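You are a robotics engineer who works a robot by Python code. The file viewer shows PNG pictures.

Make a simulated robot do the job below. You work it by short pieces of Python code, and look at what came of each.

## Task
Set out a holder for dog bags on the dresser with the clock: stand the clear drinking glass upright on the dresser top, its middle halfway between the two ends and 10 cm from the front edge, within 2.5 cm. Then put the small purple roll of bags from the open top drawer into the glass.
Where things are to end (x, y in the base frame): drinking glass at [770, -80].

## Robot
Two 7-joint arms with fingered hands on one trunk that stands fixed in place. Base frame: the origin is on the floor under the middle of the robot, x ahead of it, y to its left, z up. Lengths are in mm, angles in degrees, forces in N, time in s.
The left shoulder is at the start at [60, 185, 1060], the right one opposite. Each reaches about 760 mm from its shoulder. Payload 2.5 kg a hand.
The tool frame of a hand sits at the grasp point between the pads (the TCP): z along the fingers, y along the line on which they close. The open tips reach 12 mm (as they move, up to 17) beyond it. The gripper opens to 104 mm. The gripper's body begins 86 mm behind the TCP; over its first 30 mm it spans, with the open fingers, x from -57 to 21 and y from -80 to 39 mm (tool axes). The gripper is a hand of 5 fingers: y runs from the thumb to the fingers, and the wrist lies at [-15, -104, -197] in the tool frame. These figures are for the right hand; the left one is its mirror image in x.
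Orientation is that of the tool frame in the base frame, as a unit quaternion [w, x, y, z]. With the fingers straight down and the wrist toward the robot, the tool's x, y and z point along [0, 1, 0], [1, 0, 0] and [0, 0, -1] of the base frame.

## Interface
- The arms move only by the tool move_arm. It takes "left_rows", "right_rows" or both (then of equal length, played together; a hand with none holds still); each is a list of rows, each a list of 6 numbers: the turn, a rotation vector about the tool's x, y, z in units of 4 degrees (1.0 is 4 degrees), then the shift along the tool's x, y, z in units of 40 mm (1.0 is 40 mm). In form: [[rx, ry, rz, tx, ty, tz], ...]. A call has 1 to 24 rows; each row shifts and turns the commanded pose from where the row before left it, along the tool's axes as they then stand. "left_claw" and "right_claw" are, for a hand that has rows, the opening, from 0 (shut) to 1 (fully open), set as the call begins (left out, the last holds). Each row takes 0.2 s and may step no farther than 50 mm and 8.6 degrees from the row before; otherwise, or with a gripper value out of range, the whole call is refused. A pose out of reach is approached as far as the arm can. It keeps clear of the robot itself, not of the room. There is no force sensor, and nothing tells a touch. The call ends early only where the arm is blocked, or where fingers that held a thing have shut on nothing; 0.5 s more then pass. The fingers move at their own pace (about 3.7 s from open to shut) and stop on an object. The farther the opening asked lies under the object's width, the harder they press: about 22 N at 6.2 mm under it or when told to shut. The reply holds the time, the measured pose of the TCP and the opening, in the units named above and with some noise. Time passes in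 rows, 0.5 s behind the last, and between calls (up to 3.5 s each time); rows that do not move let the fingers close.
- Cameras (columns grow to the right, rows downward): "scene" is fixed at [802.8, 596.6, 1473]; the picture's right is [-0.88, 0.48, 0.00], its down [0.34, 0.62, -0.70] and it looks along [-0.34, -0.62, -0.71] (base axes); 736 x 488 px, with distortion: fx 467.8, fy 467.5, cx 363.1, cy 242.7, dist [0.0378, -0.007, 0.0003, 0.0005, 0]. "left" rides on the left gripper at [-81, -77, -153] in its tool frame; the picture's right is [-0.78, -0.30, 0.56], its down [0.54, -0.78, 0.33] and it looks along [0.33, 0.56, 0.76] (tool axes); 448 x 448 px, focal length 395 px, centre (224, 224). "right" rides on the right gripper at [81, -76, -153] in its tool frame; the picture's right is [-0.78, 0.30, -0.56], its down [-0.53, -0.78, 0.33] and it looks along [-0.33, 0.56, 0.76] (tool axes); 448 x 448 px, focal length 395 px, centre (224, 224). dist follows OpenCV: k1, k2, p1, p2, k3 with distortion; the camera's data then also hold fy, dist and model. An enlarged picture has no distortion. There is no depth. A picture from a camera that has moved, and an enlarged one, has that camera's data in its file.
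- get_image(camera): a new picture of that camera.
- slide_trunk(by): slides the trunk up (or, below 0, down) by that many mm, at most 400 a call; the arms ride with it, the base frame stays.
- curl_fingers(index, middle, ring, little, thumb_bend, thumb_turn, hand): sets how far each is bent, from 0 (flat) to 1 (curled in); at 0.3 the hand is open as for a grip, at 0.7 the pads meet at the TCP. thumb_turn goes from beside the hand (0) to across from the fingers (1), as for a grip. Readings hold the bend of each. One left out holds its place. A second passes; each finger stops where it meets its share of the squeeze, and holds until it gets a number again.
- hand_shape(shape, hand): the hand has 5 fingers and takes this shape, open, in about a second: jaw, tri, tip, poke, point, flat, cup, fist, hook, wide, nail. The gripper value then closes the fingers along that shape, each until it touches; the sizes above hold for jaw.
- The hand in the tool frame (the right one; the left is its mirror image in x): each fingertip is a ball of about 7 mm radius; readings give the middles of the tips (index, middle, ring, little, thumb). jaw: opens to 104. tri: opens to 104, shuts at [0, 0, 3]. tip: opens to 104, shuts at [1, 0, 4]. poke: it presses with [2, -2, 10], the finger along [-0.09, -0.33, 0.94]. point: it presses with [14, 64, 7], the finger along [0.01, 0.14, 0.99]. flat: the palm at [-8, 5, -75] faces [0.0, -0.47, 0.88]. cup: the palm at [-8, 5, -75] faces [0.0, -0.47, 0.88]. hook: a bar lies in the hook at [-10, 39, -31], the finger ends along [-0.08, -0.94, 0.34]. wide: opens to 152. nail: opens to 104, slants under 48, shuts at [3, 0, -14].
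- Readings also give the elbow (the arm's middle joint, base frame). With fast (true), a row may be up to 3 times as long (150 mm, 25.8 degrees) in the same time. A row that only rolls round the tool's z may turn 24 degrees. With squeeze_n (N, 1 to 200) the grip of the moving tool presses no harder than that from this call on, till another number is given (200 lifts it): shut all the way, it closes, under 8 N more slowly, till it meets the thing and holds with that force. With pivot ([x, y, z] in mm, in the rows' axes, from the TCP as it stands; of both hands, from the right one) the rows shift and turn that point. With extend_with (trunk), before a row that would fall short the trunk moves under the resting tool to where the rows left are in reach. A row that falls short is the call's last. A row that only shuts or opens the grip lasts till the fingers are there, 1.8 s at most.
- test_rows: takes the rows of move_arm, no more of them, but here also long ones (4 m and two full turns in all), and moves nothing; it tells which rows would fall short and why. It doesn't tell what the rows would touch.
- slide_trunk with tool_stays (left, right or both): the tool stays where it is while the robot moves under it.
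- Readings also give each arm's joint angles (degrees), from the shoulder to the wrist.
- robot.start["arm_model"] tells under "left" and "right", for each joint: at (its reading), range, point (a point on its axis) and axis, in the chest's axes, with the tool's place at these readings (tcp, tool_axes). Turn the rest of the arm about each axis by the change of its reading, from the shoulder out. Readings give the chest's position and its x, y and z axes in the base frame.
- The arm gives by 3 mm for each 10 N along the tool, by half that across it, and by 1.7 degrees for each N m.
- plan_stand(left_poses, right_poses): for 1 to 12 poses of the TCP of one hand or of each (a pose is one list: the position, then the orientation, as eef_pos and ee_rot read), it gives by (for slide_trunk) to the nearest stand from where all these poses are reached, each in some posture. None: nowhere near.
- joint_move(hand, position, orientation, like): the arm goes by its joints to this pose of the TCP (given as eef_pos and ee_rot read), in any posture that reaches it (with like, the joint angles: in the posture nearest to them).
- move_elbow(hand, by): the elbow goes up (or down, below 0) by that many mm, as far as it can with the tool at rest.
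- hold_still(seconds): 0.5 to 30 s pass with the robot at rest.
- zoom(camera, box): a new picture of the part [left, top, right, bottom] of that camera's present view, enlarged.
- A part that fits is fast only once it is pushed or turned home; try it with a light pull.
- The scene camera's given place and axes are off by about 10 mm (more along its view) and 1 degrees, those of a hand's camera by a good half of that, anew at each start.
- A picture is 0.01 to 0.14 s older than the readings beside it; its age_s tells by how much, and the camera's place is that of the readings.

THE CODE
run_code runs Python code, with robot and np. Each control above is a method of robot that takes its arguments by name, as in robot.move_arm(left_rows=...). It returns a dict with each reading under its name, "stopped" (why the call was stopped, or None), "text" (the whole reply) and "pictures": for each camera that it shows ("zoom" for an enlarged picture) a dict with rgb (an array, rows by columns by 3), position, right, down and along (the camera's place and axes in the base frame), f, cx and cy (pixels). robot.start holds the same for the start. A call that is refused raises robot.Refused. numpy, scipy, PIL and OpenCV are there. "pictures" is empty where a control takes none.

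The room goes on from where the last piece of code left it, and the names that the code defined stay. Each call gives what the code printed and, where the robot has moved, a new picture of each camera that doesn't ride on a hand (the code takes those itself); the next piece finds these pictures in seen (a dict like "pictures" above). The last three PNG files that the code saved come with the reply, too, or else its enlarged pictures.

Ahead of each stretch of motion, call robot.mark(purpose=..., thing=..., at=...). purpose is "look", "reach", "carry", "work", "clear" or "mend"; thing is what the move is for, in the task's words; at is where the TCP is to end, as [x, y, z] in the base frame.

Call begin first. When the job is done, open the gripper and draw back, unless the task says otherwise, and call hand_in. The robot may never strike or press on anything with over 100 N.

Request:
begin()

```text
The code runs in /workdir/runs/start0.
time_s: 0.0
left_eef_pos: [474.7, 279.9, 1151.3]
left_ee_rot: [0.001, 0.707, 0.708, 0.0]
left_finger_gap: 103.8
left_shape: jaw
left_bend: [0.3, 0.3, 0.3, 0.3, 0.3, 0.97]
left_fingertips: [[-5.4, 57.3, 3.0], [11.5, 59.0, 3.7], [29.2, 60.0, 0.8], [43.2, 56.2, -18.8], [0.3, -59.0, 0.9]]
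left_joint angles: [105.9, 44.9, -44.3, 77.6, 67.0, -115.2, 21.5]
left_elbow: [250.1, 367.9, 1127.8]
right_eef_pos: [514.2, -136.3, 1113.4]
right_ee_rot: [0.0, 0.707, 0.707, 0.0]
right_finger_gap: 103.9
right_shape: jaw
right_bend: [0.3, 0.3, 0.3, 0.3, 0.3, 0.97]
right_fingertips: [[6.9, 58.0, 3.2], [-10.8, 58.9, 3.6], [-27.2, 59.1, -0.2], [-42.8, 56.8, -18.5], [-0.3, -59.7, 1.4]]
right_joint angles: [109.2, 31.3, -63.4, 80.2, -108.3, 103.6, -136.9]
right_elbow: [284.7, -312.3, 1146.6]
trunk travel left (down, up): [-455.0, 485.0]
chest position: [-0.1, -0.4, 1060.3]
chest axes: [[1.0, -0.0004, 0.0], [0.0004, 1.0, 0.0], [0.0, 0.0, 1.0]]
at 0 s; pictures: scene
```

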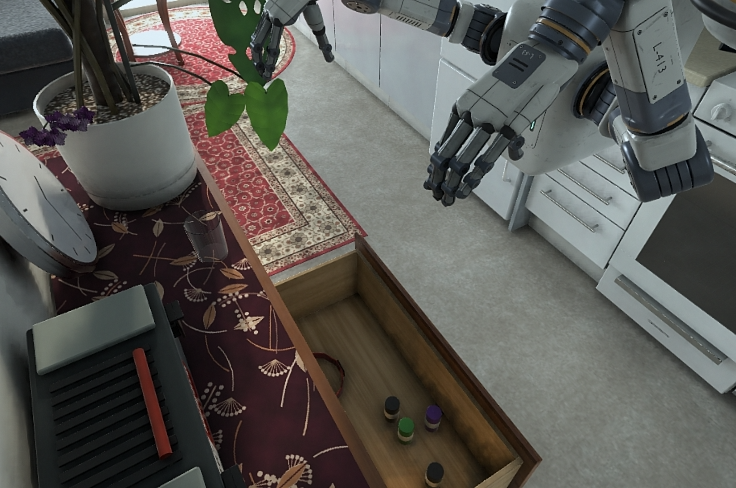

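```python
from PIL import Image
import json
print({k:v for k,v in robot.start.items() if k not in('pictures','text')})
def save(p,name):
    Image.fromarray(p['rgb']).save(name)
def cam(p): return {k:v for k,v in p.items() if k!='rgb'}
S0=robot.start['pictures']['scene'];print(cam(S0))
L0=robot.get_image(camera='left')['pictures']['left'];R0=robot.get_image(camera='right')['pictures']['right']
print(cam(L0),cam(R0))
Image.fromarray(S0['rgb']).resize((1472,976),Image.LANCZOS).save('s.png')
Image.fromarray(L0['rgb']).resize((896,896),Image.LANCZOS).save('l.png')
Image.fromarray(R0['rgb']).resize((896,896),Image.LANCZOS).save('r.png')
```

```text
{'stopped': None, 'time_s': 0.0, 'left_eef_pos': [474.7, 279.9, 1151.3], 'left_ee_rot': [0.001, 0.707, 0.708, 0.0], 'left_finger_gap': 103.8, 'left_shape': 'jaw', 'left_bend': [0.3, 0.3, 0.3, 0.3, 0.3, 0.97], 'left_fingertips': [[-5.4, 57.3, 3.0], [11.5, 59.0, 3.7], [29.2, 60.0, 0.8], [43.2, 56.2, -18.8], [0.3, -59.0, 0.9]], 'left_joint angles': [105.9, 44.9, -44.3, 77.6, 67.0, -115.2, 21.5], 'left_elbow': [250.1, 367.9, 1127.8], 'right_eef_pos': [514.2, -136.3, 1113.4], 'right_ee_rot': [0.0, 0.707, 0.707, 0.0], 'right_finger_gap': 103.9, 'right_shape': 'jaw', 'right_bend': [0.3, 0.3, 0.3, 0.3, 0.3, 0.97], 'right_fingertips': [[6.9, 58.0, 3.2], [-10.8, 58.9, 3.6], [-27.2, 59.1, -0.2], [-42.8, 56.8, -18.5], [-0.3, -59.7, 1.4]], 'right_joint angles': [109.2, 31.3, -63.4, 80.2, -108.3, 103.6, -136.9], 'right_elbow': [284.7, -312.3, 1146.6], 'trunk travel left (down, up)': [-455.0, 485.0], 'chest position': [-0.1, -0.4, 1060.3], 'chest axes': [[1.0, -0.0004, 0.0], [0.0004, 1.0, 0.0], [0.0, 0.0, 1.0]], 'arm_model': {'left': {'at': [105.94, 44.88, -44.29, 77.65, 67.01, -115.17, 21.55], 'range': [[-66.0, 170.0], [-23.0, 147.0], [-147.0,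 147.0], [2.0, 144.0], [-164.0, 164.0], [-115.0, 115.0], [-172.0, 172.0]], 'point': [[60.0, 126.2, 0.0], [60.0, 185.0, 0.0], [115.2, 242.2, 15.8], [249.5, 365.6, 69.0], [296.3, 353.9, 139.7], [369.9, 295.1, 289.3], [403.0, 295.1, 245.4]], 'axis': [[0.0, -1.0, 0.0], [-0.2747, 0.0, 0.9615], [-0.6813, -0.7056, -0.1946], [0.6775, -0.5072, -0.5326], [-0.4165, 0.3324, -0.8462], [-0.2935, -0.9301, -0.2209], [-0.6017, 0.0002, 0.7987]], 'slides': [False, False, False, False, False, False, False], 'tcp': [474.3, 280.1, 92.1], 'tool_axes': [[0.0002, 1.0, -0.0001], [1.0, -0.0002, -0.0001], [-0.0001, -0.0001, -1.0]]}, 'right': {'at': [109.19, 31.32, -63.37, 80.16, -108.33, 103.64, -136.94], 'range': [[-66.0, 170.0], [-23.0, 147.0], [-147.0, 147.0], [2.0, 144.0], [-164.0, 164.0], [-115.0, 115.0], [-172.0, 172.0]], 'point': [[60.0, -126.2, 0.0], [60.0, -185.0, 0.0], [125.4, -227.1, 22.7], [283.7, -310.1, 87.3], [333.9, -267.7, 142.1], [409.1, -150.4, 251.0], [442.2, -150.4, 207.0]], 'axis': [[0.0, -1.0, 0.0], [0.3287, 0.0, -0.9444], [0.8068, -0.5198, 0.2808], [-0.5139, -0.383, 0.7676], [0.4251, 0.6636, 0.6156], [-0.5457, 0.7305, -0.4105], [0.6015, 0.0004, -0.7989]], 'slides': [False, False, False, False, False, False, False], 'tcp': [513.5, -135.3, 53.7], 'tool_axes': [[-0.0004, 1.0, 0.0002], [1.0, 0.0004, -0.0004], [-0.0004, 0.0002, -1.0]]}}}
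{'position': array([ 802.8,  596.6, 1473. ]), 'right': array([-0.8767,  0.481 ,  0.    ]), 'down': array([ 0.342 ,  0.6234, -0.7031]), 'along': array([-0.3382, -0.6164, -0.7111]), 'f': 467.8, 'cx': 363.1, 'cy': 242.7, 'fy': 467.5, 'dist': array([ 0.0378, -0.007 ,  0.0003,  0.0005,  0.    ]), 'model': 'radial', 'age_s': 0.022}
{'position': array([ 398.4,  198.6, 1305.9]), 'right': array([-0.2972, -0.776 , -0.5564]), 'down': array([-0.7757,  0.536 , -0.3332]), 'along': array([ 0.5568,  0.3326, -0.7612]), 'f': 394.8, 'cx': 224.0, 'cy': 224.0, 'age_s': 0.028} {'position': array([ 437.2,  -53.7, 1266.4]), 'right': array([ 0.2968, -0.776 ,  0.5564]), 'down': array([-0.7763, -0.5354, -0.3327]), 'along': array([ 0.5562, -0.3332, -0.7614]), 'f': 394.8, 'cx': 224.0, 'cy': 224.0, 'age_s': 0.02}
at 0 s; pictures: s.png, l.png, r.png
```

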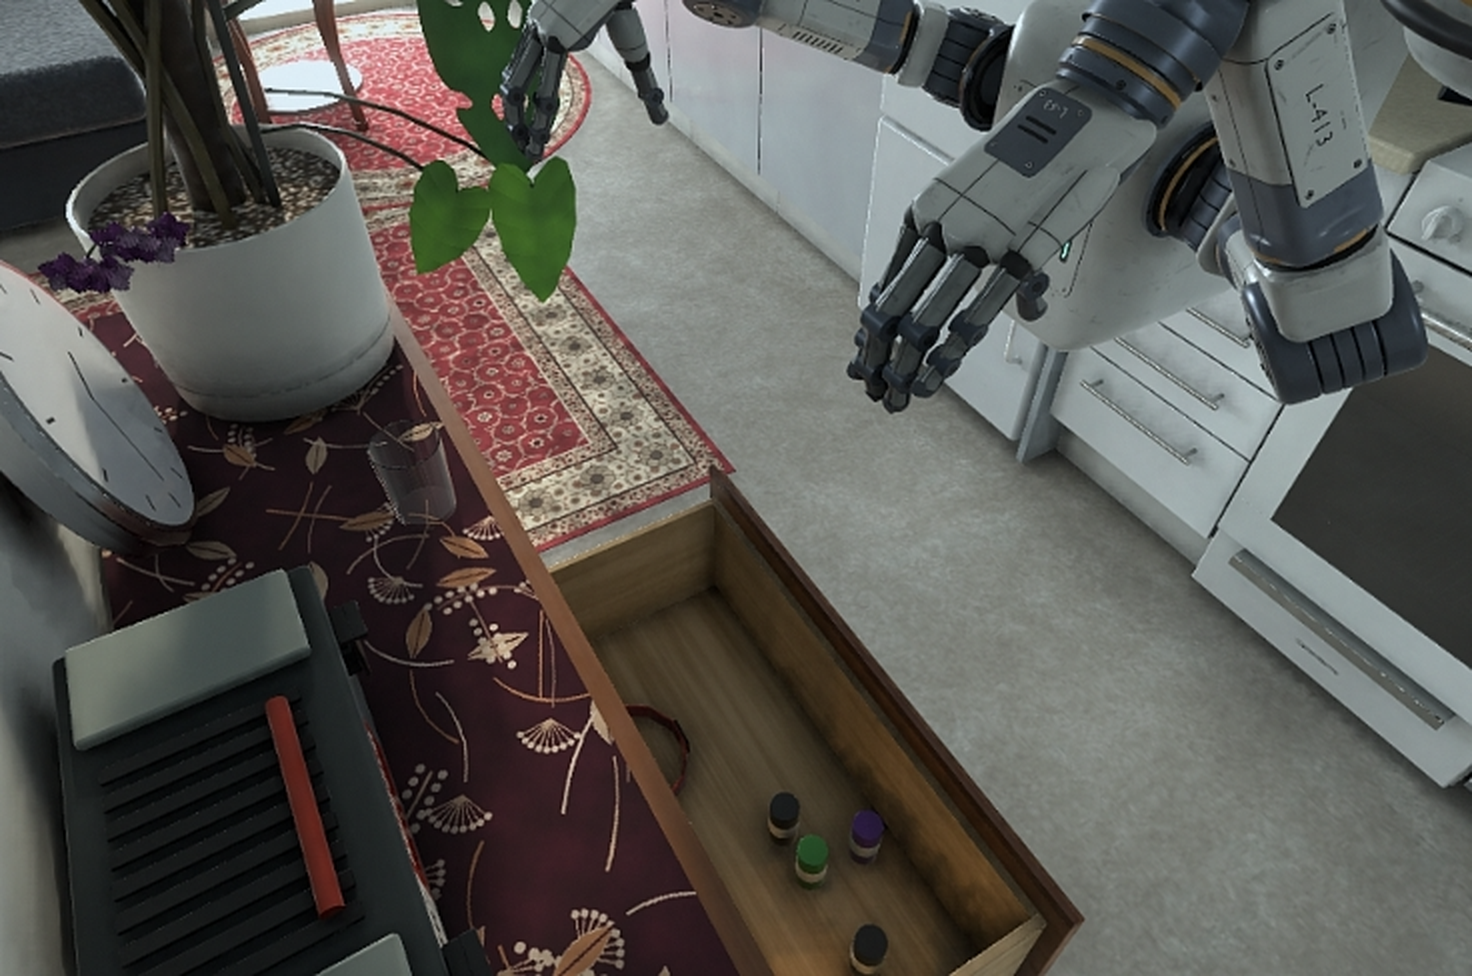

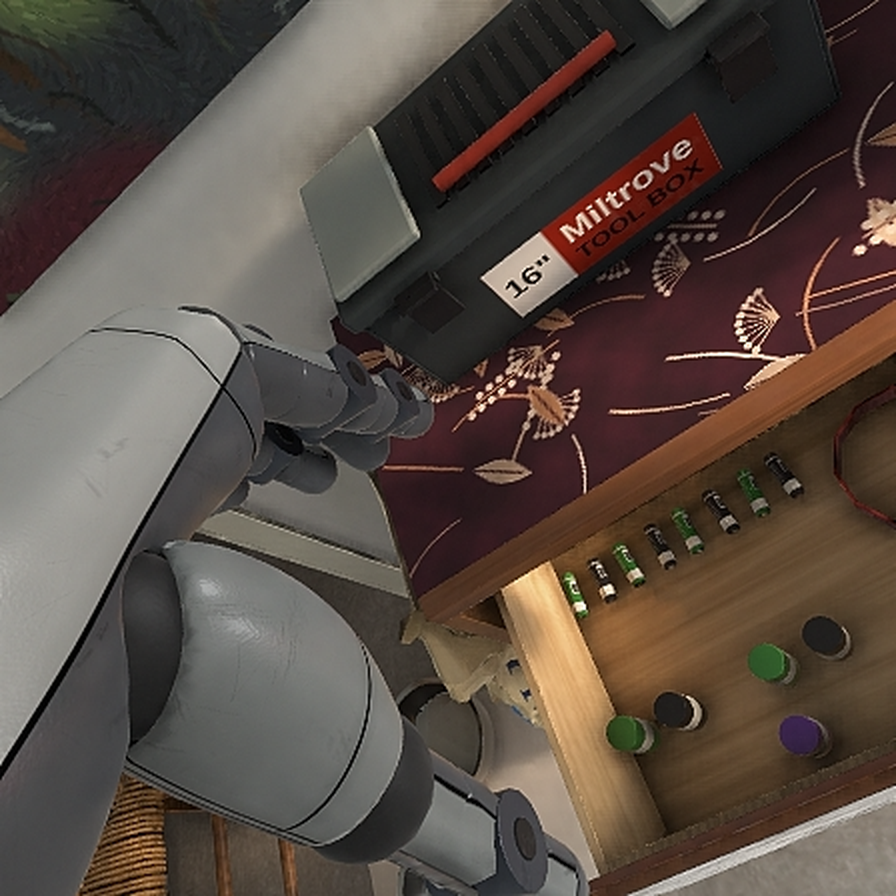

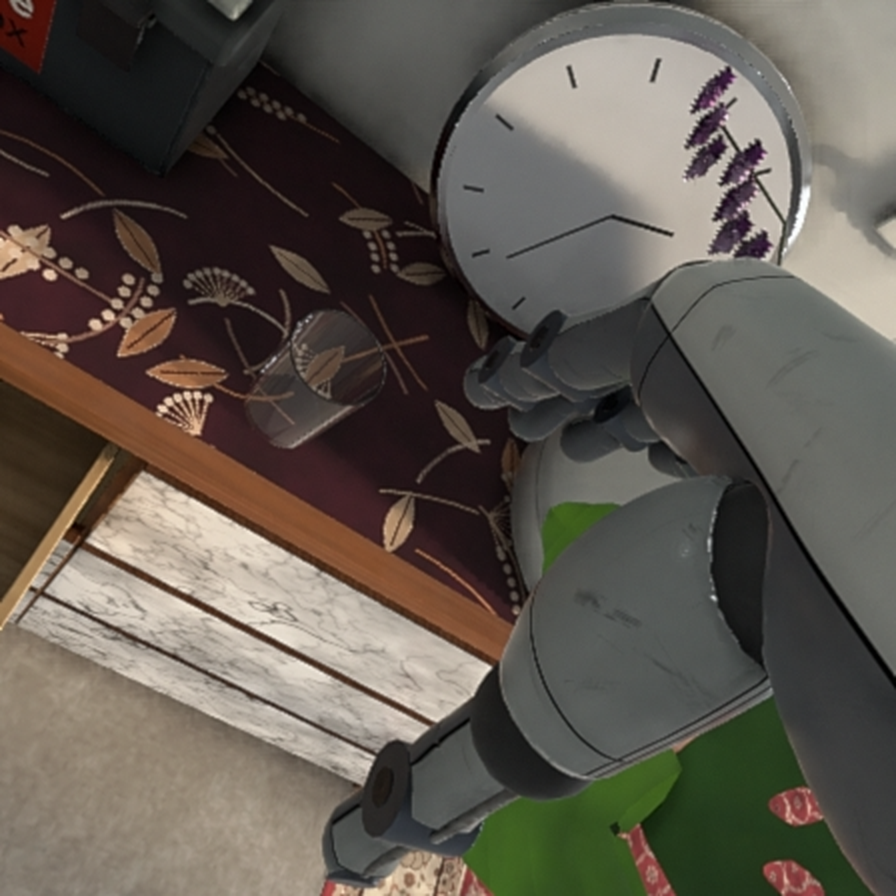

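```python
import cv2
from scipy.spatial.transform import Rotation as Rot
def ray(p,u,v):
    x=(u-p['cx'])/p['f'];y=(v-p['cy'])/p.get('fy',p['f'])
    if p.get('dist') is not None:
        K=np.array([[p['f'],0,p['cx']],[0,p.get('fy',p['f']),p['cy']],[0,0,1]])
        x,y=cv2.undistortPoints(np.array([[[u,v]]],float),K,np.array(p['dist'],float))[0,0]
    d=x*np.array(p['right'])+y*np.array(p['down'])+np.array(p['along'])
    return np.array(p['position'],float),d/np.linalg.norm(d)
def onz(p,u,v,z):
    o,d=ray(p,u,v);return o+d*(z-o[2])/d[2]
def tri(*obs):
    A=np.zeros((3,3));b=np.zeros(3);rs=[ray(*o) for o in obs]
    for o,d in rs:
        M=np.eye(3)-np.outer(d,d);A+=M;b+=M@o
    X=np.linalg.solve(A,b)
    return X.round(1),[round(float(np.linalg.norm(np.cross(X-o,d))),1) for o,d in rs]
def proj(p,X):
    X=np.atleast_2d(X)-np.array(p['position'])
    x=X@p['right']/(X@p['along']);y=X@p['down']/(X@p['along'])
    if p.get('dist') is not None:
        k1,k2,p1,p2,k3=p['dist'];r2=x*x+y*y;s=1+k1*r2+k2*r2*r2
        x,y=x*s+2*p1*x*y+p2*(r2+2*x*x),y*s+p1*(r2+2*y*y)+2*p2*x*y
    return np.c_[p['cx']+p['f']*x,p['cy']+p.get('fy',p['f'])*y]
def zoom(c,box,name):
    p=robot.zoom(camera=c,box=box)['pictures']['zoom'];save(p,name);print(name,p['rgb'].shape,cam(p));return p
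Zs=zoom('scene',[160,185,270,295],'zs.png')
Zr=zoom('right',[100,130,220,250],'zr.png')
Zd=zoom('scene',[360,370,470,480],'zd.png')
```

```text
zs.png (486, 736, 3) {'position': array([ 802.8,  596.6, 1473. ]), 'right': array([-0.8767,  0.481 ,  0.    ]), 'down': array([ 0.342 ,  0.6234, -0.7031]), 'along': array([-0.3382, -0.6164, -0.7111]), 'f': 2071.0, 'cx': 1020.5, 'cy': 255.0, 'age_s': 0.022}
zr.png (448, 448, 3) {'position': array([ 437.2,  -53.7, 1266.4]), 'right': array([ 0.2968, -0.776 ,  0.5564]), 'down': array([-0.7763, -0.5354, -0.3327]), 'along': array([ 0.5562, -0.3332, -0.7614]), 'f': 1473.9, 'cx': 462.9, 'cy': 350.9, 'age_s': 0.02}
zd.png (486, 736, 3) {'position': array([ 802.8,  596.6, 1473. ]), 'right': array([-0.8767,  0.481 ,  0.    ]), 'down': array([ 0.342 ,  0.6234, -0.7031]), 'along': array([-0.3382, -0.6164, -0.7111]), 'f': 2098.6, 'cx': 136.4, 'cy': -568.8, 'age_s': 0.022}
at 0 s; pictures: zs.png, zr.png, zd.png
```

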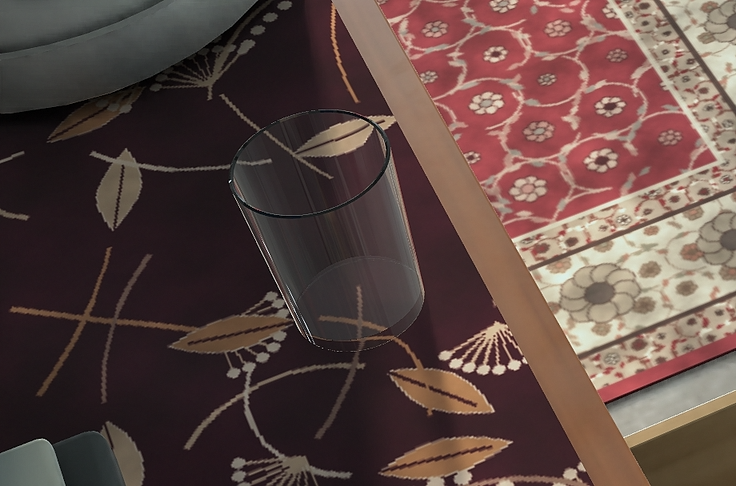

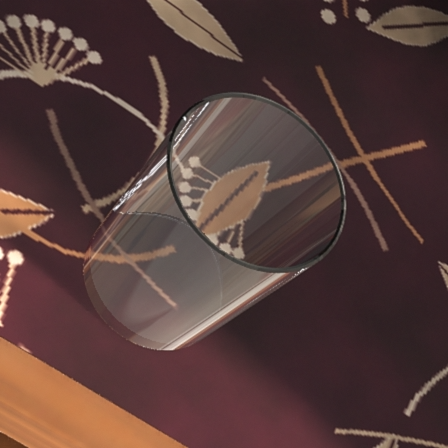

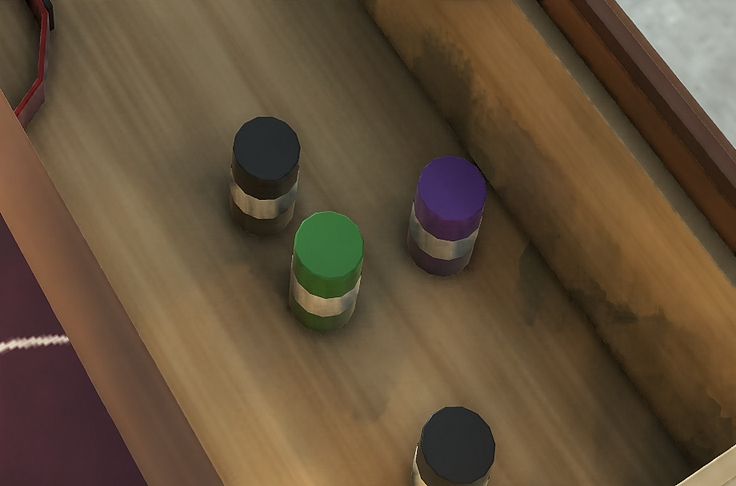

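```python
Zl=zoom('left',[330,285,448,403],'zl.png')
print('rim',tri((Zs,310,163),(Zr,257,182)))
print('base',tri((Zs,360,304),(Zr,153,281)))
print('cross',tri((Zs,80,317.5),(Zr,364,159)))
print('cross end',tri((Zs,11,310),(Zr,425,145)))
print('end',tri((Zs,110,248),(Zr,422,241)))
print('end',tri((Zs,38,396),(Zr,319,67)))
print('leaf',tri((Zs,388,372),(Zr,53,215)))
print('purple',tri((Zd,452,184),(L0,800/2,735/2)))
print('green',tri((Zd,329,243),(L0,768/2,663/2)))
print('black',tri((Zd,266,148),(L0,823/2,636/2)))
print('black2',tri((Zd,457,444),(L0,674/2,709/2)))
print('fan',tri((S0,548/2,722/2),(L0,778/2,318/2)))
print('end',tri((S0,563/2,813/2),(L0,666/2,358/2)))
print('end',tri((S0,628/2,912/2),(L0,580/2,412/2)), tri((S0,609/2,870/2),(L0,610/2,412/2)))
print('flower',tri((S0,495/2,648/2),(L0,882/2,226/2),(R0,15/2,250/2)))
```

```text
zl.png (448, 448, 3) {'position': array([ 398.4,  198.6, 1305.9]), 'right': array([-0.2972, -0.776 , -0.5564]), 'down': array([-0.7757,  0.536 , -0.3332]), 'along': array([ 0.5568,  0.3326, -0.7612]), 'f': 1498.9, 'cx': -402.4, 'cy': -231.6, 'age_s': 0.028}
rim (array([ 753.1, -140.2,  851.1]), [2.7, 2.7])
base (array([ 751.5, -140.4,  759.9]), [2.8, 2.8])
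cross (array([ 869.8, -198.1,  757. ]), [2.6, 2.6])
cross end (array([ 898.5, -221.5,  756. ]), [1.3, 1.3])
end (array([ 848.3, -238.5,  758.2]), [1.6, 1.6])
end (array([ 897.4, -159.1,  756.7]), [1.1, 1.1])
leaf (array([752.5, -94.1, 758.2]), [2.4, 2.4])
purple (array([488.3, 309.5, 605.2]), [2.3, 2.3])
green (array([547.3, 304.4, 600.8]), [2.2, 2.2])
black (array([548. , 255.3, 599.4]), [2.7, 2.7])
black2 (array([546.7, 395.6, 598.5]), [0.7, 0.7])
fan (array([732.1, 149.8, 749.2]), [1.8, 1.8])
end (array([752.4, 234.4, 755.1]), [0.3, 0.3])
end (array([744.6, 321.8, 759.1]), [9.7, 9.7]) (array([738.5, 293.8, 755.5]), [0.2, 0.2])
flower (array([745. ,  61. , 756.8]), [4.6, 1.5, 3.9])
at 0 s; pictures: zl.png
```

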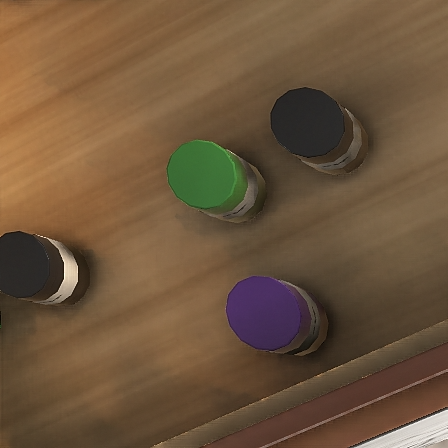

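```python
print('purple',tri((Zd,452,184),(Zl,264,313)))
print('green',tri((Zd,329,243),(Zl,202,174)))
print('black',tri((Zd,266,148),(Zl,306,122)))
print('purple base',tri((Zd,440,247),(Zl,296,323)))
z=757
for n,p,u,v in [('edgeS',S0,551/2,575/2),('edgeS',S0,746/2,975/2),('edgeS',S0,395/2,300/2),('edgeR',R0,0,380/2),('edgeR',R0,490/2,664/2),('edgeL',L0,425/2,622/2),('edgeL',L0,895/2,367/2),('endL',L0,370/2,470/2),('pot',S0,290/2,417/2),('pot',S0,393/2,350/2),('potR',R0,510/2,520/2),('toolbox',R0,165/2,176/2),('toolbox',L0,840/2,100/2),('toolbox',L0,450/2,385/2)]:
    print(n,onz(p,u,v,z).round())
for p,pts in [(Zs,[(231,178),(390,150),(300,217),(320,110)]),(Zr,[(168,160),(346,205),(235,93),(282,272)])]:
    print([onz(p,u,v,851).round() for u,v in pts])
for p,pts in [(Zs,[(297,315),(424,295),(350,351),(365,256)]),(Zr,[(83,268),(223,290),(165,350),(140,212)])]:
    print([onz(p,u,v,758).round() for u,v in pts])
print([onz(Zd,u,v,603).round() for u,v in [(418,184),(486,184),(452,156),(452,212)]])
Za=zoom('scene',[260,220,400,330],'za.png')
Zb=zoom('scene',[430,380,570,488],'zb.png')
Zc=zoom('left',[200,200,448,448],'zc.png')
```

```text
purple (array([488.5, 309.9, 606.2]), [2.4, 2.4])
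green (array([548.1, 304.9, 603. ]), [1.9, 1.9])
black (array([549. , 255.9, 601.7]), [2.2, 2.2])
purple base (array([487.5, 310.2, 542.5]), [2.0, 2.0])
edgeS [673.   2. 757.]
edgeS [684. 408. 757.]
edgeS [ 682. -540.  757.]
edgeR [658.  21. 757.]
edgeR [ 660. -376.  757.]
edgeL [663. 516. 757.]
edgeL [645. 113. 757.]
endL [831. 524. 757.]
pot [ 849. -363.  757.]
pot [ 713. -433.  757.]
potR [ 784. -355.  757.]
toolbox [869.  24. 757.]
toolbox [861.  21. 757.]
toolbox [859. 413. 757.]
[array([ 788., -151.,  851.]), array([ 721., -135.,  851.]), array([ 768., -112.,  851.]), array([ 741., -177.,  851.])]
[array([ 736., -108.,  851.]), array([ 765., -171.,  851.]), array([ 777., -117.,  851.]), array([ 724., -161.,  851.])]
[array([ 781., -153.,  758.]), array([ 725., -136.,  758.]), array([ 766., -118.,  758.]), array([ 742., -176.,  758.])]
[array([ 737., -113.,  758.]), array([ 765., -166.,  758.]), array([ 726., -156.,  758.]), array([ 774., -121.,  758.])]
[array([502., 300., 603.]), array([476., 314., 603.]), array([482., 297., 603.]), array([496., 317., 603.])]
za.png (486, 736, 3) {'position': array([ 802.8,  596.6, 1473. ]), 'right': array([-0.8767,  0.481 ,  0.    ]), 'down': array([ 0.342 ,  0.6234, -0.7031]), 'along': array([-0.3382, -0.6164, -0.7111]), 'f': 2071.0, 'cx': 514.2, 'cy': 100.3, 'age_s': 0.022}
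zb.png (486, 736, 3) {'position': array([ 802.8,  596.6, 1473. ]), 'right': array([-0.8767,  0.481 ,  0.    ]), 'down': array([ 0.342 ,  0.6234, -0.7031]), 'along': array([-0.3382, -0.6164, -0.7111]), 'f': 2128.6, 'cx': -248.1, 'cy': -618.5, 'age_s': 0.022}
zc.png (448, 448, 3) {'position': array([ 398.4,  198.6, 1305.9]), 'right': array([-0.2972, -0.776 , -0.5564]), 'down': array([-0.7757,  0.536 , -0.3332]), 'along': array([ 0.5568,  0.3326, -0.7612]), 'f': 713.2, 'cx': 43.4, 'cy': 43.4, 'age_s': 0.028}
at 0 s; pictures: za.png, zb.png, zc.png
```

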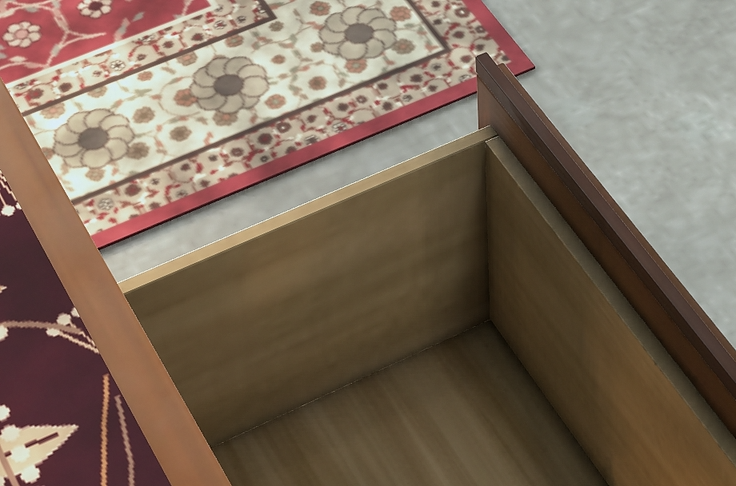

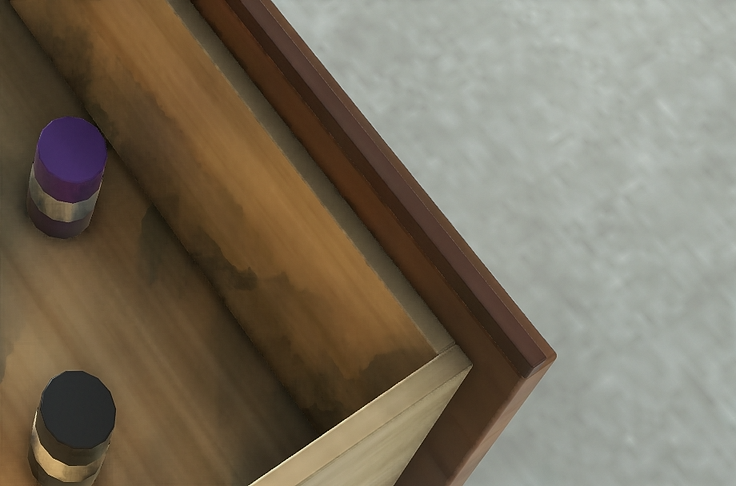

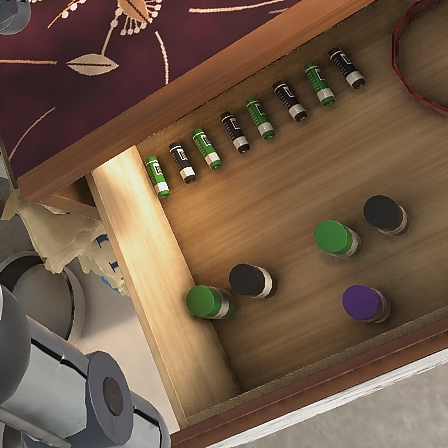

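```python
print('far floor corner',onz(Za,490,318,542), 'near floor corner L',onz(Zc,241,392,542))
print('floor line',onz(Zb,200,270,542),onz(Zb,320,425,542))
print('near top corner',tri((Zb,437,355),(Zc,187,418)))
for z in (680,690,700,710): print(z,onz(Za,487,143,z).round(),onz(Zb,437,355,z).round(),onz(Zc,187,418,z).round(),onz(Zc,447,309,z).round())
for z in (720,730,740): print(z,'front',onz(Za,477,57,z).round(),onz(Za,487,52,z).round(),onz(Zb,556,355,z).round(),onz(Zb,525,378,z).round(),onz(Zc,447,330,z).round(),onz(Zc,447,350,z).round())
print(robot.start['text'][:300])
```

```text
far floor corner [456.48944308 -63.38254398 542.        ] near floor corner L [465.92444632 467.53178842 542.        ]
floor line [450.63043372 360.34339485 542.        ] [446.0859351  435.74142086 542.        ]
near top corner (array([451.7, 464.5, 694.5]), [1.6, 1.6])
680 [453. -70. 680.] [447. 461. 680.] [452. 472. 680.] [450. 247. 680.]
690 [458. -62. 690.] [451. 463. 690.] [451. 468. 690.] [450. 246. 690.]
700 [462. -53. 700.] [456. 464. 700.] [450. 463. 700.] [449. 246. 700.]
710 [467. -45. 710.] [460. 466. 710.] [449. 459. 710.] [448. 245. 710.]
720 front [446. -93. 720.] [440. -94. 720.] [429. 488. 720.] [443. 488. 720.] [436. 251. 720.] [425. 258. 720.]
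730 front [451. -84. 730.] [445. -85. 730.] [434. 489. 730.] [448. 490. 730.] [435. 250. 730.] [424. 257. 730.]
740 front [456. -75. 740.] [450. -76. 740.] [439. 490. 740.] [453. 491. 740.] [434. 250. 740.] [424. 256. 740.]
time_s: 0.0
left_eef_pos: [474.7, 279.9, 1151.3]
left_ee_rot: [0.001, 0.707, 0.708, 0.0]
left_finger_gap: 103.8
left_shape: jaw
left_bend: [0.3, 0.3, 0.3, 0.3, 0.3, 0.97]
left_fingertips: [[-5.4, 57.3, 3.0], [11.5, 59.0, 3.7], [29.2, 60.0, 0.8], [43.2, 56.2, -18.8], [0.3, -59.0, 0.9]]
left_joint ang
at 0 s; pictures: none, as the robot has not moved
```

```python
print(proj(S0,[L0['position'],R0['position']]))
Zh=zoom('scene',[400,0,680,220],'zh.png')
Zi=zoom('scene',[190,0,420,160],'zi.png')
def Rq(q): return Rot.from_quat([q[1],q[2],q[3],q[0]]).as_matrix()
def qR(R):
    q=Rot.from_matrix(R).as_quat();return [float(q[3]),float(q[0]),float(q[1]),float(q[2])]
st=robot.start
for h,Z in (('left',Zh),('right',Zi)):
    T=np.array(st[h+'_eef_pos'])+np.array(st[h+'_fingertips'])@Rq(st[h+'_ee_rot']).T
    print(h,proj(Z,T).round(), proj(L0 if h=='left' else R0,T).round()*2)
print('leaf tips')
print(tri((S0,543/2,302/2),(R0,600/2,830/2)),tri((S0,420/2,272/2),(R0,550/2,508/2)),tri((S0,530/2,183/2),(R0,615/2,828/2)))
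```

```text
[[517.61249531 -11.70053083]
 [368.62206941 -28.49473779]]
zh.png (486, 736, 3) {'position': array([ 802.8,  596.6, 1473. ]), 'right': array([-0.8767,  0.481 ,  0.    ]), 'down': array([ 0.342 ,  0.6234, -0.7031]), 'along': array([-0.3382, -0.6164, -0.7111]), 'f': 1042.8, 'cx': -20.3, 'cy': 536.3, 'age_s': 0.022}
zi.png (486, 736, 3) {'position': array([ 802.8,  596.6, 1473. ]), 'right': array([-0.8767,  0.481 ,  0.    ]), 'down': array([ 0.342 ,  0.6234, -0.7031]), 'along': array([-0.3382, -0.6164, -0.7111]), 'f': 1437.7, 'cx': 545.3, 'cy': 739.3, 'age_s': 0.022}
left [[145. 406.]
 [162. 427.]
 [183. 444.]
 [214. 426.]
 [331. 343.]] [[408. 410.]
 [364. 440.]
 [312. 466.]
 [230. 482.]
 [540. 866.]]
right [[275. 232.]
 [262. 220.]
 [250. 202.]
 [240. 158.]
 [463. 178.]] [[490. 404.]
 [538. 436.]
 [588. 462.]
 [672. 476.]
 [364. 868.]]
leaf tips
(array([ 542.7, -415.3,  817.6]), [39.0, 39.0]) (array([ 677.9, -267. ,  949.2]), [3.0, 3.0]) (array([ 530.1, -332.2,  976.8]), [5.8, 5.8])
at 0 s; pictures: zh.png, zi.png
```

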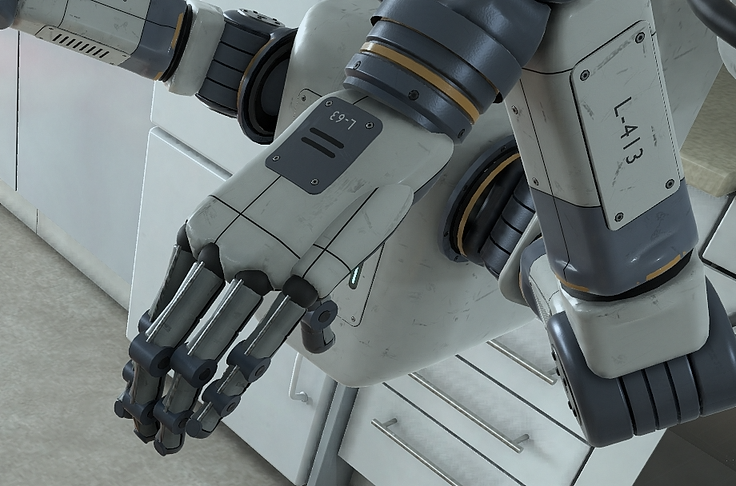

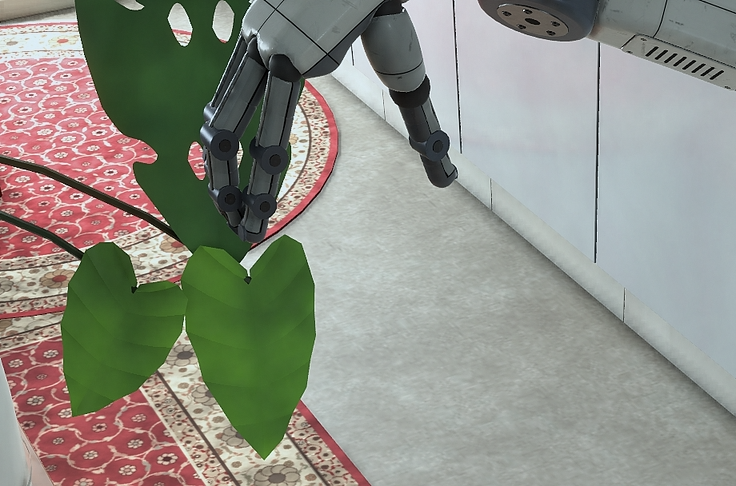

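```python
from PIL import ImageDraw
def tips(r,h): return np.array(r[h+'_eef_pos'])+np.array(r[h+'_fingertips'])@Rq(r[h+'_ee_rot']).T
def over(p,X,rad=7,sc=1,gain=1.0):
    im=Image.fromarray((255*(p['rgb']/255.)**(1/gain)).astype(np.uint8)).resize((p['rgb'].shape[1]*sc,p['rgb'].shape[0]*sc),Image.LANCZOS);d=ImageDraw.Draw(im)
    for x,(u,v) in zip(np.atleast_2d(X),proj(p,X)):
        r=rad*p['f']/((x-p['position'])@p['along'])*sc;u*=sc;v*=sc
        d.ellipse([u-r,v-r,u+r,v+r],outline=(0,255,0))
    return im
def grid(ims,n,name):
    w=max(i.size[0] for i in ims);h=max(i.size[1] for i in ims)
    G=Image.new('RGB',(w*n,h*((len(ims)+n-1)//n)))
    for k,i in enumerate(ims):G.paste(i,(w*(k%n),h*(k//n)))
    G.save(name)
def zz(c,box): return robot.zoom(camera=c,box=box)['pictures']['zoom']
A1=zz('left',[130,160,230,260]);A2=zz('left',[210,348,310,448]);A3=zz('right',[218,160,318,260]);A4=zz('right',[138,348,238,448])
grid([over(A1,tips(st,'left'),gain=1.6),over(A2,tips(st,'left'),gain=1.6),over(A3,tips(st,'right'),gain=1.6),over(A4,tips(st,'right'),gain=1.6)],2,'a.png')
A5=zz('scene',[410,125,540,215]);A6=zz('scene',[235,20,345,95])
grid([over(A5,tips(st,'left'),gain=1.6),over(A6,tips(st,'right'),gain=1.6)],1,'b.png')
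for p,h in((A1,'left'),(A2,'left'),(A3,'right'),(A4,'right'),(A5,'left'),(A6,'right')):print(proj(p,tips(st,h)).round().tolist())
```

```text
[[332.0, 203.0], [232.0, 268.0], [116.0, 328.0], [-69.0, 362.0], [628.0, 1223.0]]
[[-26.0, -640.0], [-126.0, -575.0], [-243.0, -515.0], [-427.0, -480.0], [270.0, 380.0]]
[[123.0, 187.0], [228.0, 260.0], [341.0, 317.0], [530.0, 352.0], [-161.0, 1227.0]]
[[481.0, -655.0], [586.0, -582.0], [699.0, -525.0], [888.0, -491.0], [197.0, 385.0]]
[[166.0, 319.0], [208.0, 370.0], [258.0, 411.0], [334.0, 367.0], [618.0, 167.0]]
[[269.0, 368.0], [241.0, 343.0], [216.0, 304.0], [193.0, 210.0], [669.0, 254.0]]
at 0 s; pictures: a.png, b.png
```

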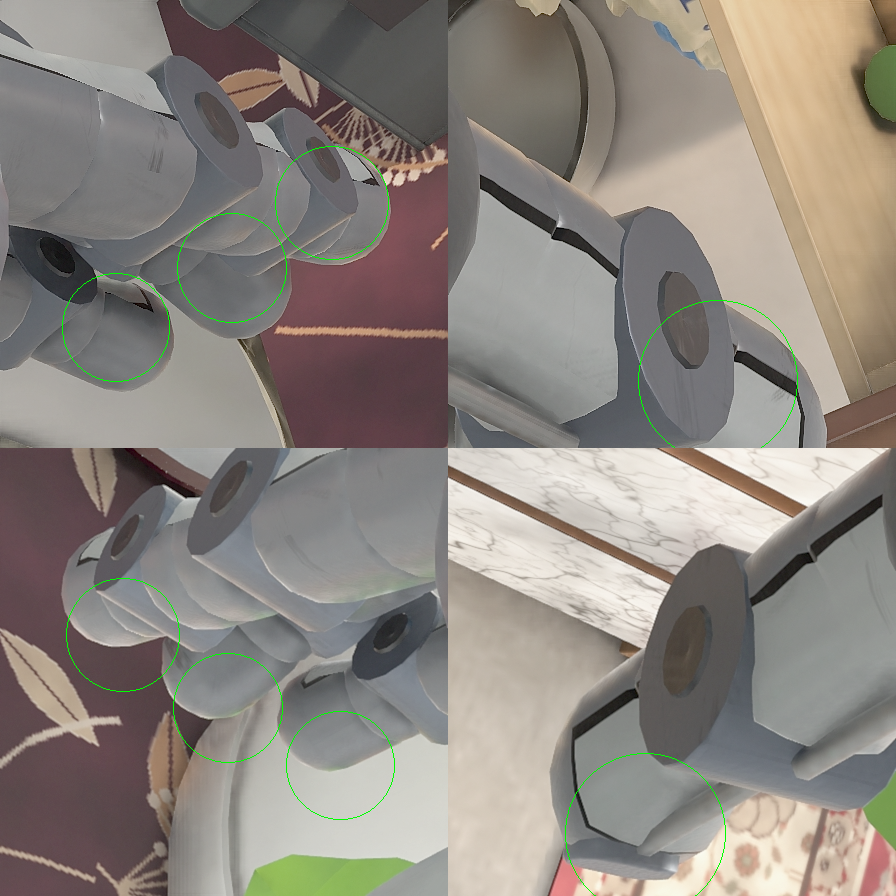

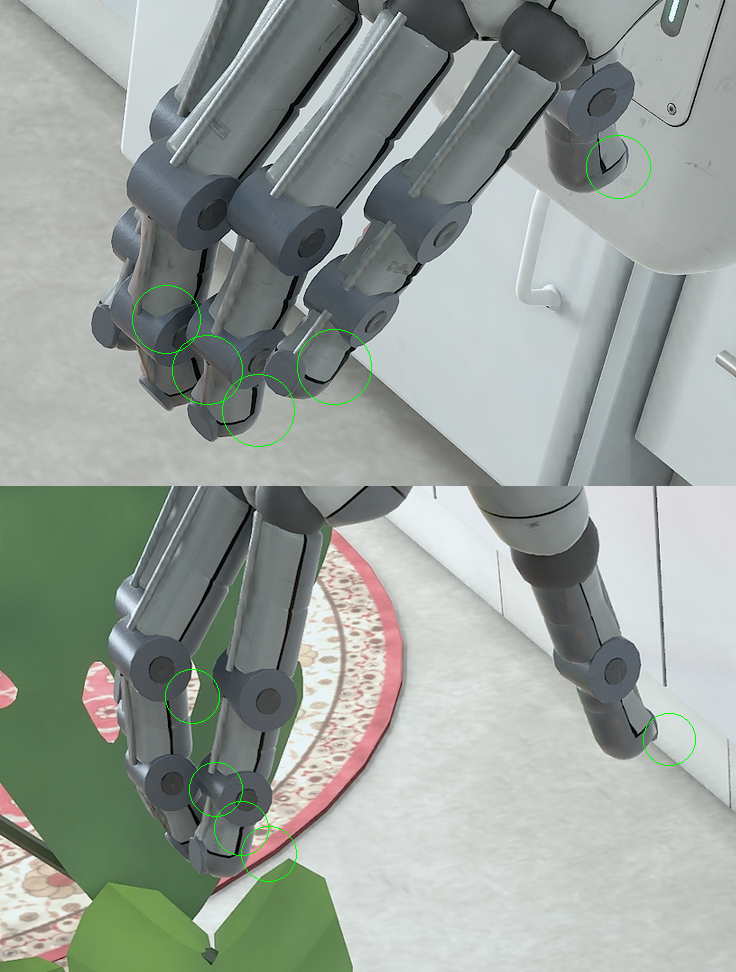

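```python
from scipy.optimize import least_squares
CI={'scene':0,'left':1,'right':2}
CORR=np.zeros((3,6))
def fix(p,c,corr=None):
    e=(CORR if corr is None else corr)[CI[c]]
    M=np.c_[p['right'],p['down'],p['along']]
    q=dict(p);q['position']=np.array(p['position'])+M@e[:3]
    M2=M@Rot.from_rotvec(np.radians(e[3:])).as_matrix()
    q['right'],q['down'],q['along']=M2.T
    return q
known=[]
tl,tr=tips(st,'left'),tips(st,'right')
for c,p,T,l in [('left',A1,tl,{0:(332,208),1:(236,282),2:(119,335)}),('left',A2,tl,{4:(298,390)}),('right',A3,tr,{0:(120,142),1:(220,215),2:(333,267)}),('right',A4,tr,{4:(182,340)}),('scene',A5,tl,{0:(127,316),1:(172,372),2:(226,402),3:(306,363),4:(586,160)}),('scene',A6,tr,{0:(223,364),4:(622,246)})]:
    for k,uv in l.items(): known.append((c,p,uv,T[k]))
s_,l_,r_='scene','left','right'
PTS={'rim':[(s_,Zs,310,163),(r_,Zr,257,182)],'base':[(s_,Zs,360,304),(r_,Zr,153,281)],
't1':[(s_,Zs,80,317.5),(r_,Zr,364,159)],'t2':[(s_,Zs,11,310),(r_,Zr,425,145)],'t3':[(s_,Zs,110,248),(r_,Zr,422,241)],'t4':[(s_,Zs,38,396),(r_,Zr,319,67)],'t5':[(s_,Zs,388,372),(r_,Zr,53,215)],
'purple':[(s_,Zd,452,184),(l_,Zl,264,313)],'green':[(s_,Zd,329,243),(l_,Zl,202,174)],'black':[(s_,Zd,266,148),(l_,Zl,306,122)],'pbase':[(s_,Zd,440,247),(l_,Zl,296,323)],'black2':[(s_,Zd,457,444),(l_,Zc,247,280)],
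't6':[(s_,S0,563/2,813/2),(l_,L0,666/2,358/2)],'t7':[(s_,S0,609/2,870/2),(l_,L0,610/2,412/2)],'t8':[(s_,S0,495/2,648/2),(l_,L0,882/2,226/2),(r_,R0,15/2,250/2)],
't9':[(s_,S0,453/2,662/2),(l_,L0,863/2,185/2),(r_,R0,62/2,216/2)],'t10':[(s_,S0,466/2,781/2),(l_,L0,705/2,260/2)],
'corner':[(s_,Zb,437,355),(l_,Zc,187,418)]}
def ba():
    global CORR,P3
    names=list(PTS)
    X0=np.array([tri(*[(fix(p,c),u,v) for c,p,u,v in PTS[n]])[0] for n in names])
    def err(c,p,uv,X,corr):
        q=fix(p,c,corr);d=(X-q['position'])@q['along']
        return (proj(q,X)[0]-uv)*d/p['f'],d/p['f']
    def f(x):
        corr=x[:18].reshape(3,6);X=x[19:].reshape(-1,3);r=[]
        r+=list((corr/np.array([[7,7,12,.7,.7,.7],[4,4,6,.4,.4,.4],[4,4,6,.4,.4,.4]])).ravel())
        for c,p,uv,T in known: r+=list(err(c,p,uv,T,corr)[0]/1.2)
        for n,Xi in zip(names,X):
            for c,p,u,v in PTS[n]:
                e,mm=err(c,p,(u,v),Xi,corr);r+=list(e/np.hypot(0.7,mm*1.0))
            if n[0]=='t':r.append((Xi[2]-x[18])/0.5)
        return np.array(r)
    s=least_squares(f,np.r_[CORR.ravel(),757,X0.ravel()],loss='soft_l1')
    CORR=s.x[:18].reshape(3,6);P3=dict(zip(names,s.x[19:].reshape(-1,3)))
    sd=np.sqrt(np.diag(np.linalg.inv(s.jac.T@s.jac)))
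    print(CORR.round(2),'top',s.x[18].round(1),'cost',round(s.cost,1),len(s.fun))
    for k,n in enumerate(names):
        if n[0]!='t':print(n,P3[n].round(1),sd[19+3*k:22+3*k].round(1))
    return s.x[18]
ZT=ba()
S=fix(S0,s_);L=fix(L0,l_);R_=fix(R0,r_)
for n,p,u,v in [('edgeS',S,551/2,575/2),('edgeS',S,746/2,975/2),('edgeS',S,395/2,300/2),('endL',L,370/2,470/2),('endL',L,414/2,600/2)]:print(n,onz(p,u,v,ZT).round())
zi=fix(Zi,s_)
print('leaves',tri((zi,73,416),(R_,550/2,508/2)),tri((zi,247,280),(R_,615/2,828/2)),tri((zi,180,25),(R_,795/2,805/2)),tri((zi,224,20),(R_,790/2,880/2)),tri((zi,265,459),(R_,468/2,860/2)))
```

```text
[[ 2.09 -4.2  -0.11 -0.42  0.42  0.72]
 [-1.09 -1.57  1.59 -0.24  0.1   0.11]
 [ 1.85  4.67  2.03 -0.2  -0.21  0.36]] top 755.8 cost 11.6 134
rim [ 745.1 -142.1  849.8] [1.9 2.5 2.7]
base [ 744.3 -142.1  757.9] [2.2 3.  3.7]
purple [486.7 313.5 600.4] [2.6 2.4 6.6]
green [546.6 308.1 598.4] [2.6 2.3 6.4]
black [547.1 259.  597.8] [2.5 2.3 6.4]
pbase [485.5 313.9 535.2] [2.8 2.6 7.7]
black2 [545.4 399.8 593.1] [2.7 2.6 6.8]
corner [450.5 469.5 688.4] [2.6 2.8 5.6]
edgeS [666.   5. 756.]
edgeS [682. 411. 756.]
edgeS [ 667. -534.  756.]
endL [831. 525. 756.]
endL [686. 521. 756.]
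leaves (array([ 670.2, -267.7,  946.7]), [0.3, 0.3]) (array([ 520.6, -326.2,  976.7]), [0.4, 0.4]) (array([ 528.1, -286.8, 1132.9]), [33.8, 33.8]) (array([ 504.5, -275.2, 1138. ]), [31.5, 31.5]) (array([ 513.7, -379.9,  791.5]), [0.5, 0.5])
at 0 s; pictures: none, as the robot has not moved
```

```python
AM=st['arm_model']
def fk(h,q):
    m=AM[h];R=np.eye(3);t=np.zeros(3);P=[]
    for i in range(7):
        a=np.array(m['axis'][i]);p=np.array(m['point'][i]);P.append(R@p+t)
        Ri=Rot.from_rotvec(a/np.linalg.norm(a)*np.radians(q[i]-m['at'][i])).as_matrix()
        t=t+R@(p-Ri@p);R=R@Ri
    return R@np.array(m['tcp'])+t,R@np.array(m['tool_axes']).T,np.array(P)
def ik(h,p,R,cz,q0):
    lo,hi=np.array(AM[h]['range']).T;q0=np.clip(q0,lo+.1,hi-.1)
    def f(q):
        a,b,_=fk(h,q);return np.r_[a+[0,0,cz]-p,200*Rot.from_matrix(b@R.T).as_rotvec(),0.02*(q-q0)]
    s=least_squares(f,q0,bounds=(lo,hi));return s.x,np.linalg.norm(s.fun[:6]),fk(h,s.x)[2]+[0,0,cz]
RD=np.array([[0,1,0],[1,0,0],[0,0,-1.]]).T
def rz(a):return Rot.from_euler('z',a,degrees=True).as_matrix()
def ry(a):return Rot.from_euler('y',a,degrees=True).as_matrix()
def rx(a):return Rot.from_euler('x',a,degrees=True).as_matrix()
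for h in('left','right'):
    a,b,P=fk(h,AM[h]['at']);print(h,b.T@(P[5]-a))
    for e in(2,10,20,30,40):
        q=list(AM[h]['at']);q[3]=e;P=fk(h,q)[2];print(e,np.linalg.norm(P[5]-P[1]).round(1),end='; ')
    print()
def pose(p,R):return [float(v) for v in p]+qR(R)
def ps(**k):
    try:
        r=robot.plan_stand(**k);return r.get('by'),r['text'][:200]
    except robot.Refused as e:return str(e)
# right side grasp: yaw of finger direction, t tilt from vertical
def Rside(yaw,t): return rz(yaw-90)@RD@ry(t)
print(Rside(30,75).round(2))
for yaw in(20,30,40):
    R=Rside(yaw,75);print(yaw,ps(right_poses=[pose([745,-142,826],R),pose([770,-80,826],R)]))
for tilt in(30,35,40,45,50,60):
  for d in (720,730,740,750):
    ang=np.degrees(np.arctan2(-265,710));p=np.array([60+d*np.cos(np.radians(ang)),185+d*np.sin(np.radians(ang)),880])
    R=rz(ang+4)@RD@rx(-tilt);w=p+R@[15,-104,-197]
    print(tilt,d,round(np.hypot(w[0]-60,w[1]-185)),ps(left_poses=[pose(p,R)]))
```

```text
left [  14.9594  -104.42272 -197.19106]
2 530.6; 10 531.4; 20 528.9; 30 522.3; 40 511.7; 
right [ -15.01878 -104.48496 -197.26126]
2 530.7; 10 531.5; 20 529.0; 30 522.4; 40 511.8; 
[[ 0.22  0.5   0.84]
 [ 0.13 -0.87  0.48]
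 [ 0.97  0.   -0.26]]
20 (None, 'by: None')
30 (-200.0, 'by: -200.0')
40 (-200.0, 'by: -200.0')
30 720 531 (None, 'by: None')
30 730 541 (None, 'by: None')
30 740 551 (None, 'by: None')
30 750 561 (None, 'by: None')
35 720 521 (None, 'by: None')
35 730 531 (None, 'by: None')
35 740 541 (None, 'by: None')
35 750 551 (None, 'by: None')
40 720 513 (None, 'by: None')
40 730 523 (None, 'by: None')
40 740 533 (None, 'by: None')
40 750 543 (None, 'by: None')
45 720 507 (None, 'by: None')
45 730 517 (None, 'by: None')
45 740 527 (None, 'by: None')
45 750 537 (None, 'by: None')
50 720 502 (-100.0, 'by: -100.0')
50 730 512 (None, 'by: None')
50 740 522 (None, 'by: None')
50 750 532 (None, 'by: None')
60 720 497 (-100.0, 'by: -100.0')
60 730 507 (None, 'by: None')
60 740 517 (None, 'by: None')
60 750 527 (None, 'by: None')
at 0 s; pictures: scene
```

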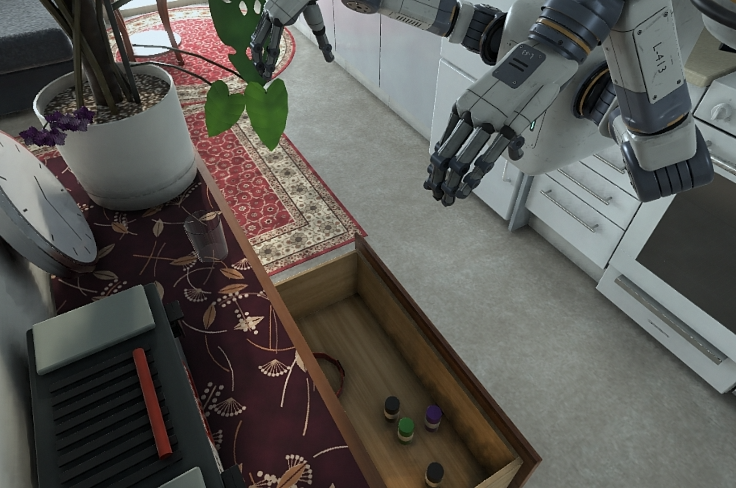

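```python
def row(p0,R0_,p1,R1):
    return [float(v) for v in np.r_[np.degrees(Rot.from_matrix(R0_.T@R1).as_rotvec())/4,R0_.T@(np.array(p1)-p0)/40]]
def cur(r,h): return np.array(r[h+'_eef_pos']),Rq(r[h+'_ee_rot'])
p0,R0l=cur(st,'left')
for tilt,d in((50,720),(50,730),(50,740),(45,740),(40,730),(35,725),(50,748)):
    ang=np.degrees(np.arctan2(-265,710));R=rz(ang+4)@RD@rx(-tilt)
    p=np.array([60+d*np.cos(np.radians(ang)),185+d*np.sin(np.radians(ang)),1060-(R@[15,-104,-197])[2]])
    r=robot.test_rows(left_rows=[row(p0,R0l,p,R)]);print(tilt,d,r['text'])
print(r.keys())
```

```text
50 720 every row is in reach
left fingertips at the last pose, as now bent (base frame): [[770.0, -84.0, 1055.0], [776.0, -68.0, 1056.0], [778.0, -51.0, 1059.0], [767.0, -32.0, 1069.0], [698.0, -56.0, 967.0]]
50 730 every row is in reach
left fingertips at the last pose, as now bent (base frame): [[779.0, -87.0, 1055.0], [785.0, -71.0, 1056.0], [788.0, -54.0, 1059.0], [776.0, -35.0, 1069.0], [708.0, -60.0, 967.0]]
50 740 every row is in reach
left fingertips at the last pose, as now bent (base frame): [[788.0, -91.0, 1055.0], [795.0, -75.0, 1055.0], [797.0, -58.0, 1059.0], [786.0, -39.0, 1069.0], [717.0, -63.0, 966.0]]
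45 740 every row is in reach
left fingertips at the last pose, as now bent (base frame): [[792.0, -92.0, 1033.0], [798.0, -76.0, 1033.0], [801.0, -59.0, 1036.0], [790.0, -40.0, 1048.0], [713.0, -62.0, 951.0]]
40 730 every row is in reach
left fingertips at the last pose, as now bent (base frame): [[786.0, -89.0, 1011.0], [792.0, -73.0, 1011.0], [795.0, -57.0, 1014.0], [785.0, -38.0, 1027.0], [701.0, -58.0, 937.0]]
35 725 every row is in reach
left fingertips at the last pose, as now bent (base frame): [[784.0, -88.0, 989.0], [790.0, -72.0, 989.0], [793.0, -56.0, 993.0], [785.0, -38.0, 1006.0], [693.0, -55.0, 923.0]]
50 748 every row is in reach
left fingertips at the last pose, as now bent (base frame): [[796.0, -94.0, 1055.0], [802.0, -78.0, 1055.0], [805.0, -61.0, 1059.0], [793.0, -42.0, 1069.0], [725.0, -66.0, 966.0]]
dict_keys(['stopped', 'text', 'every row is in reach', 'left fingertips at the last pose, as now bent (base frame)', 'pictures'])
at 0 s; pictures: scene
```

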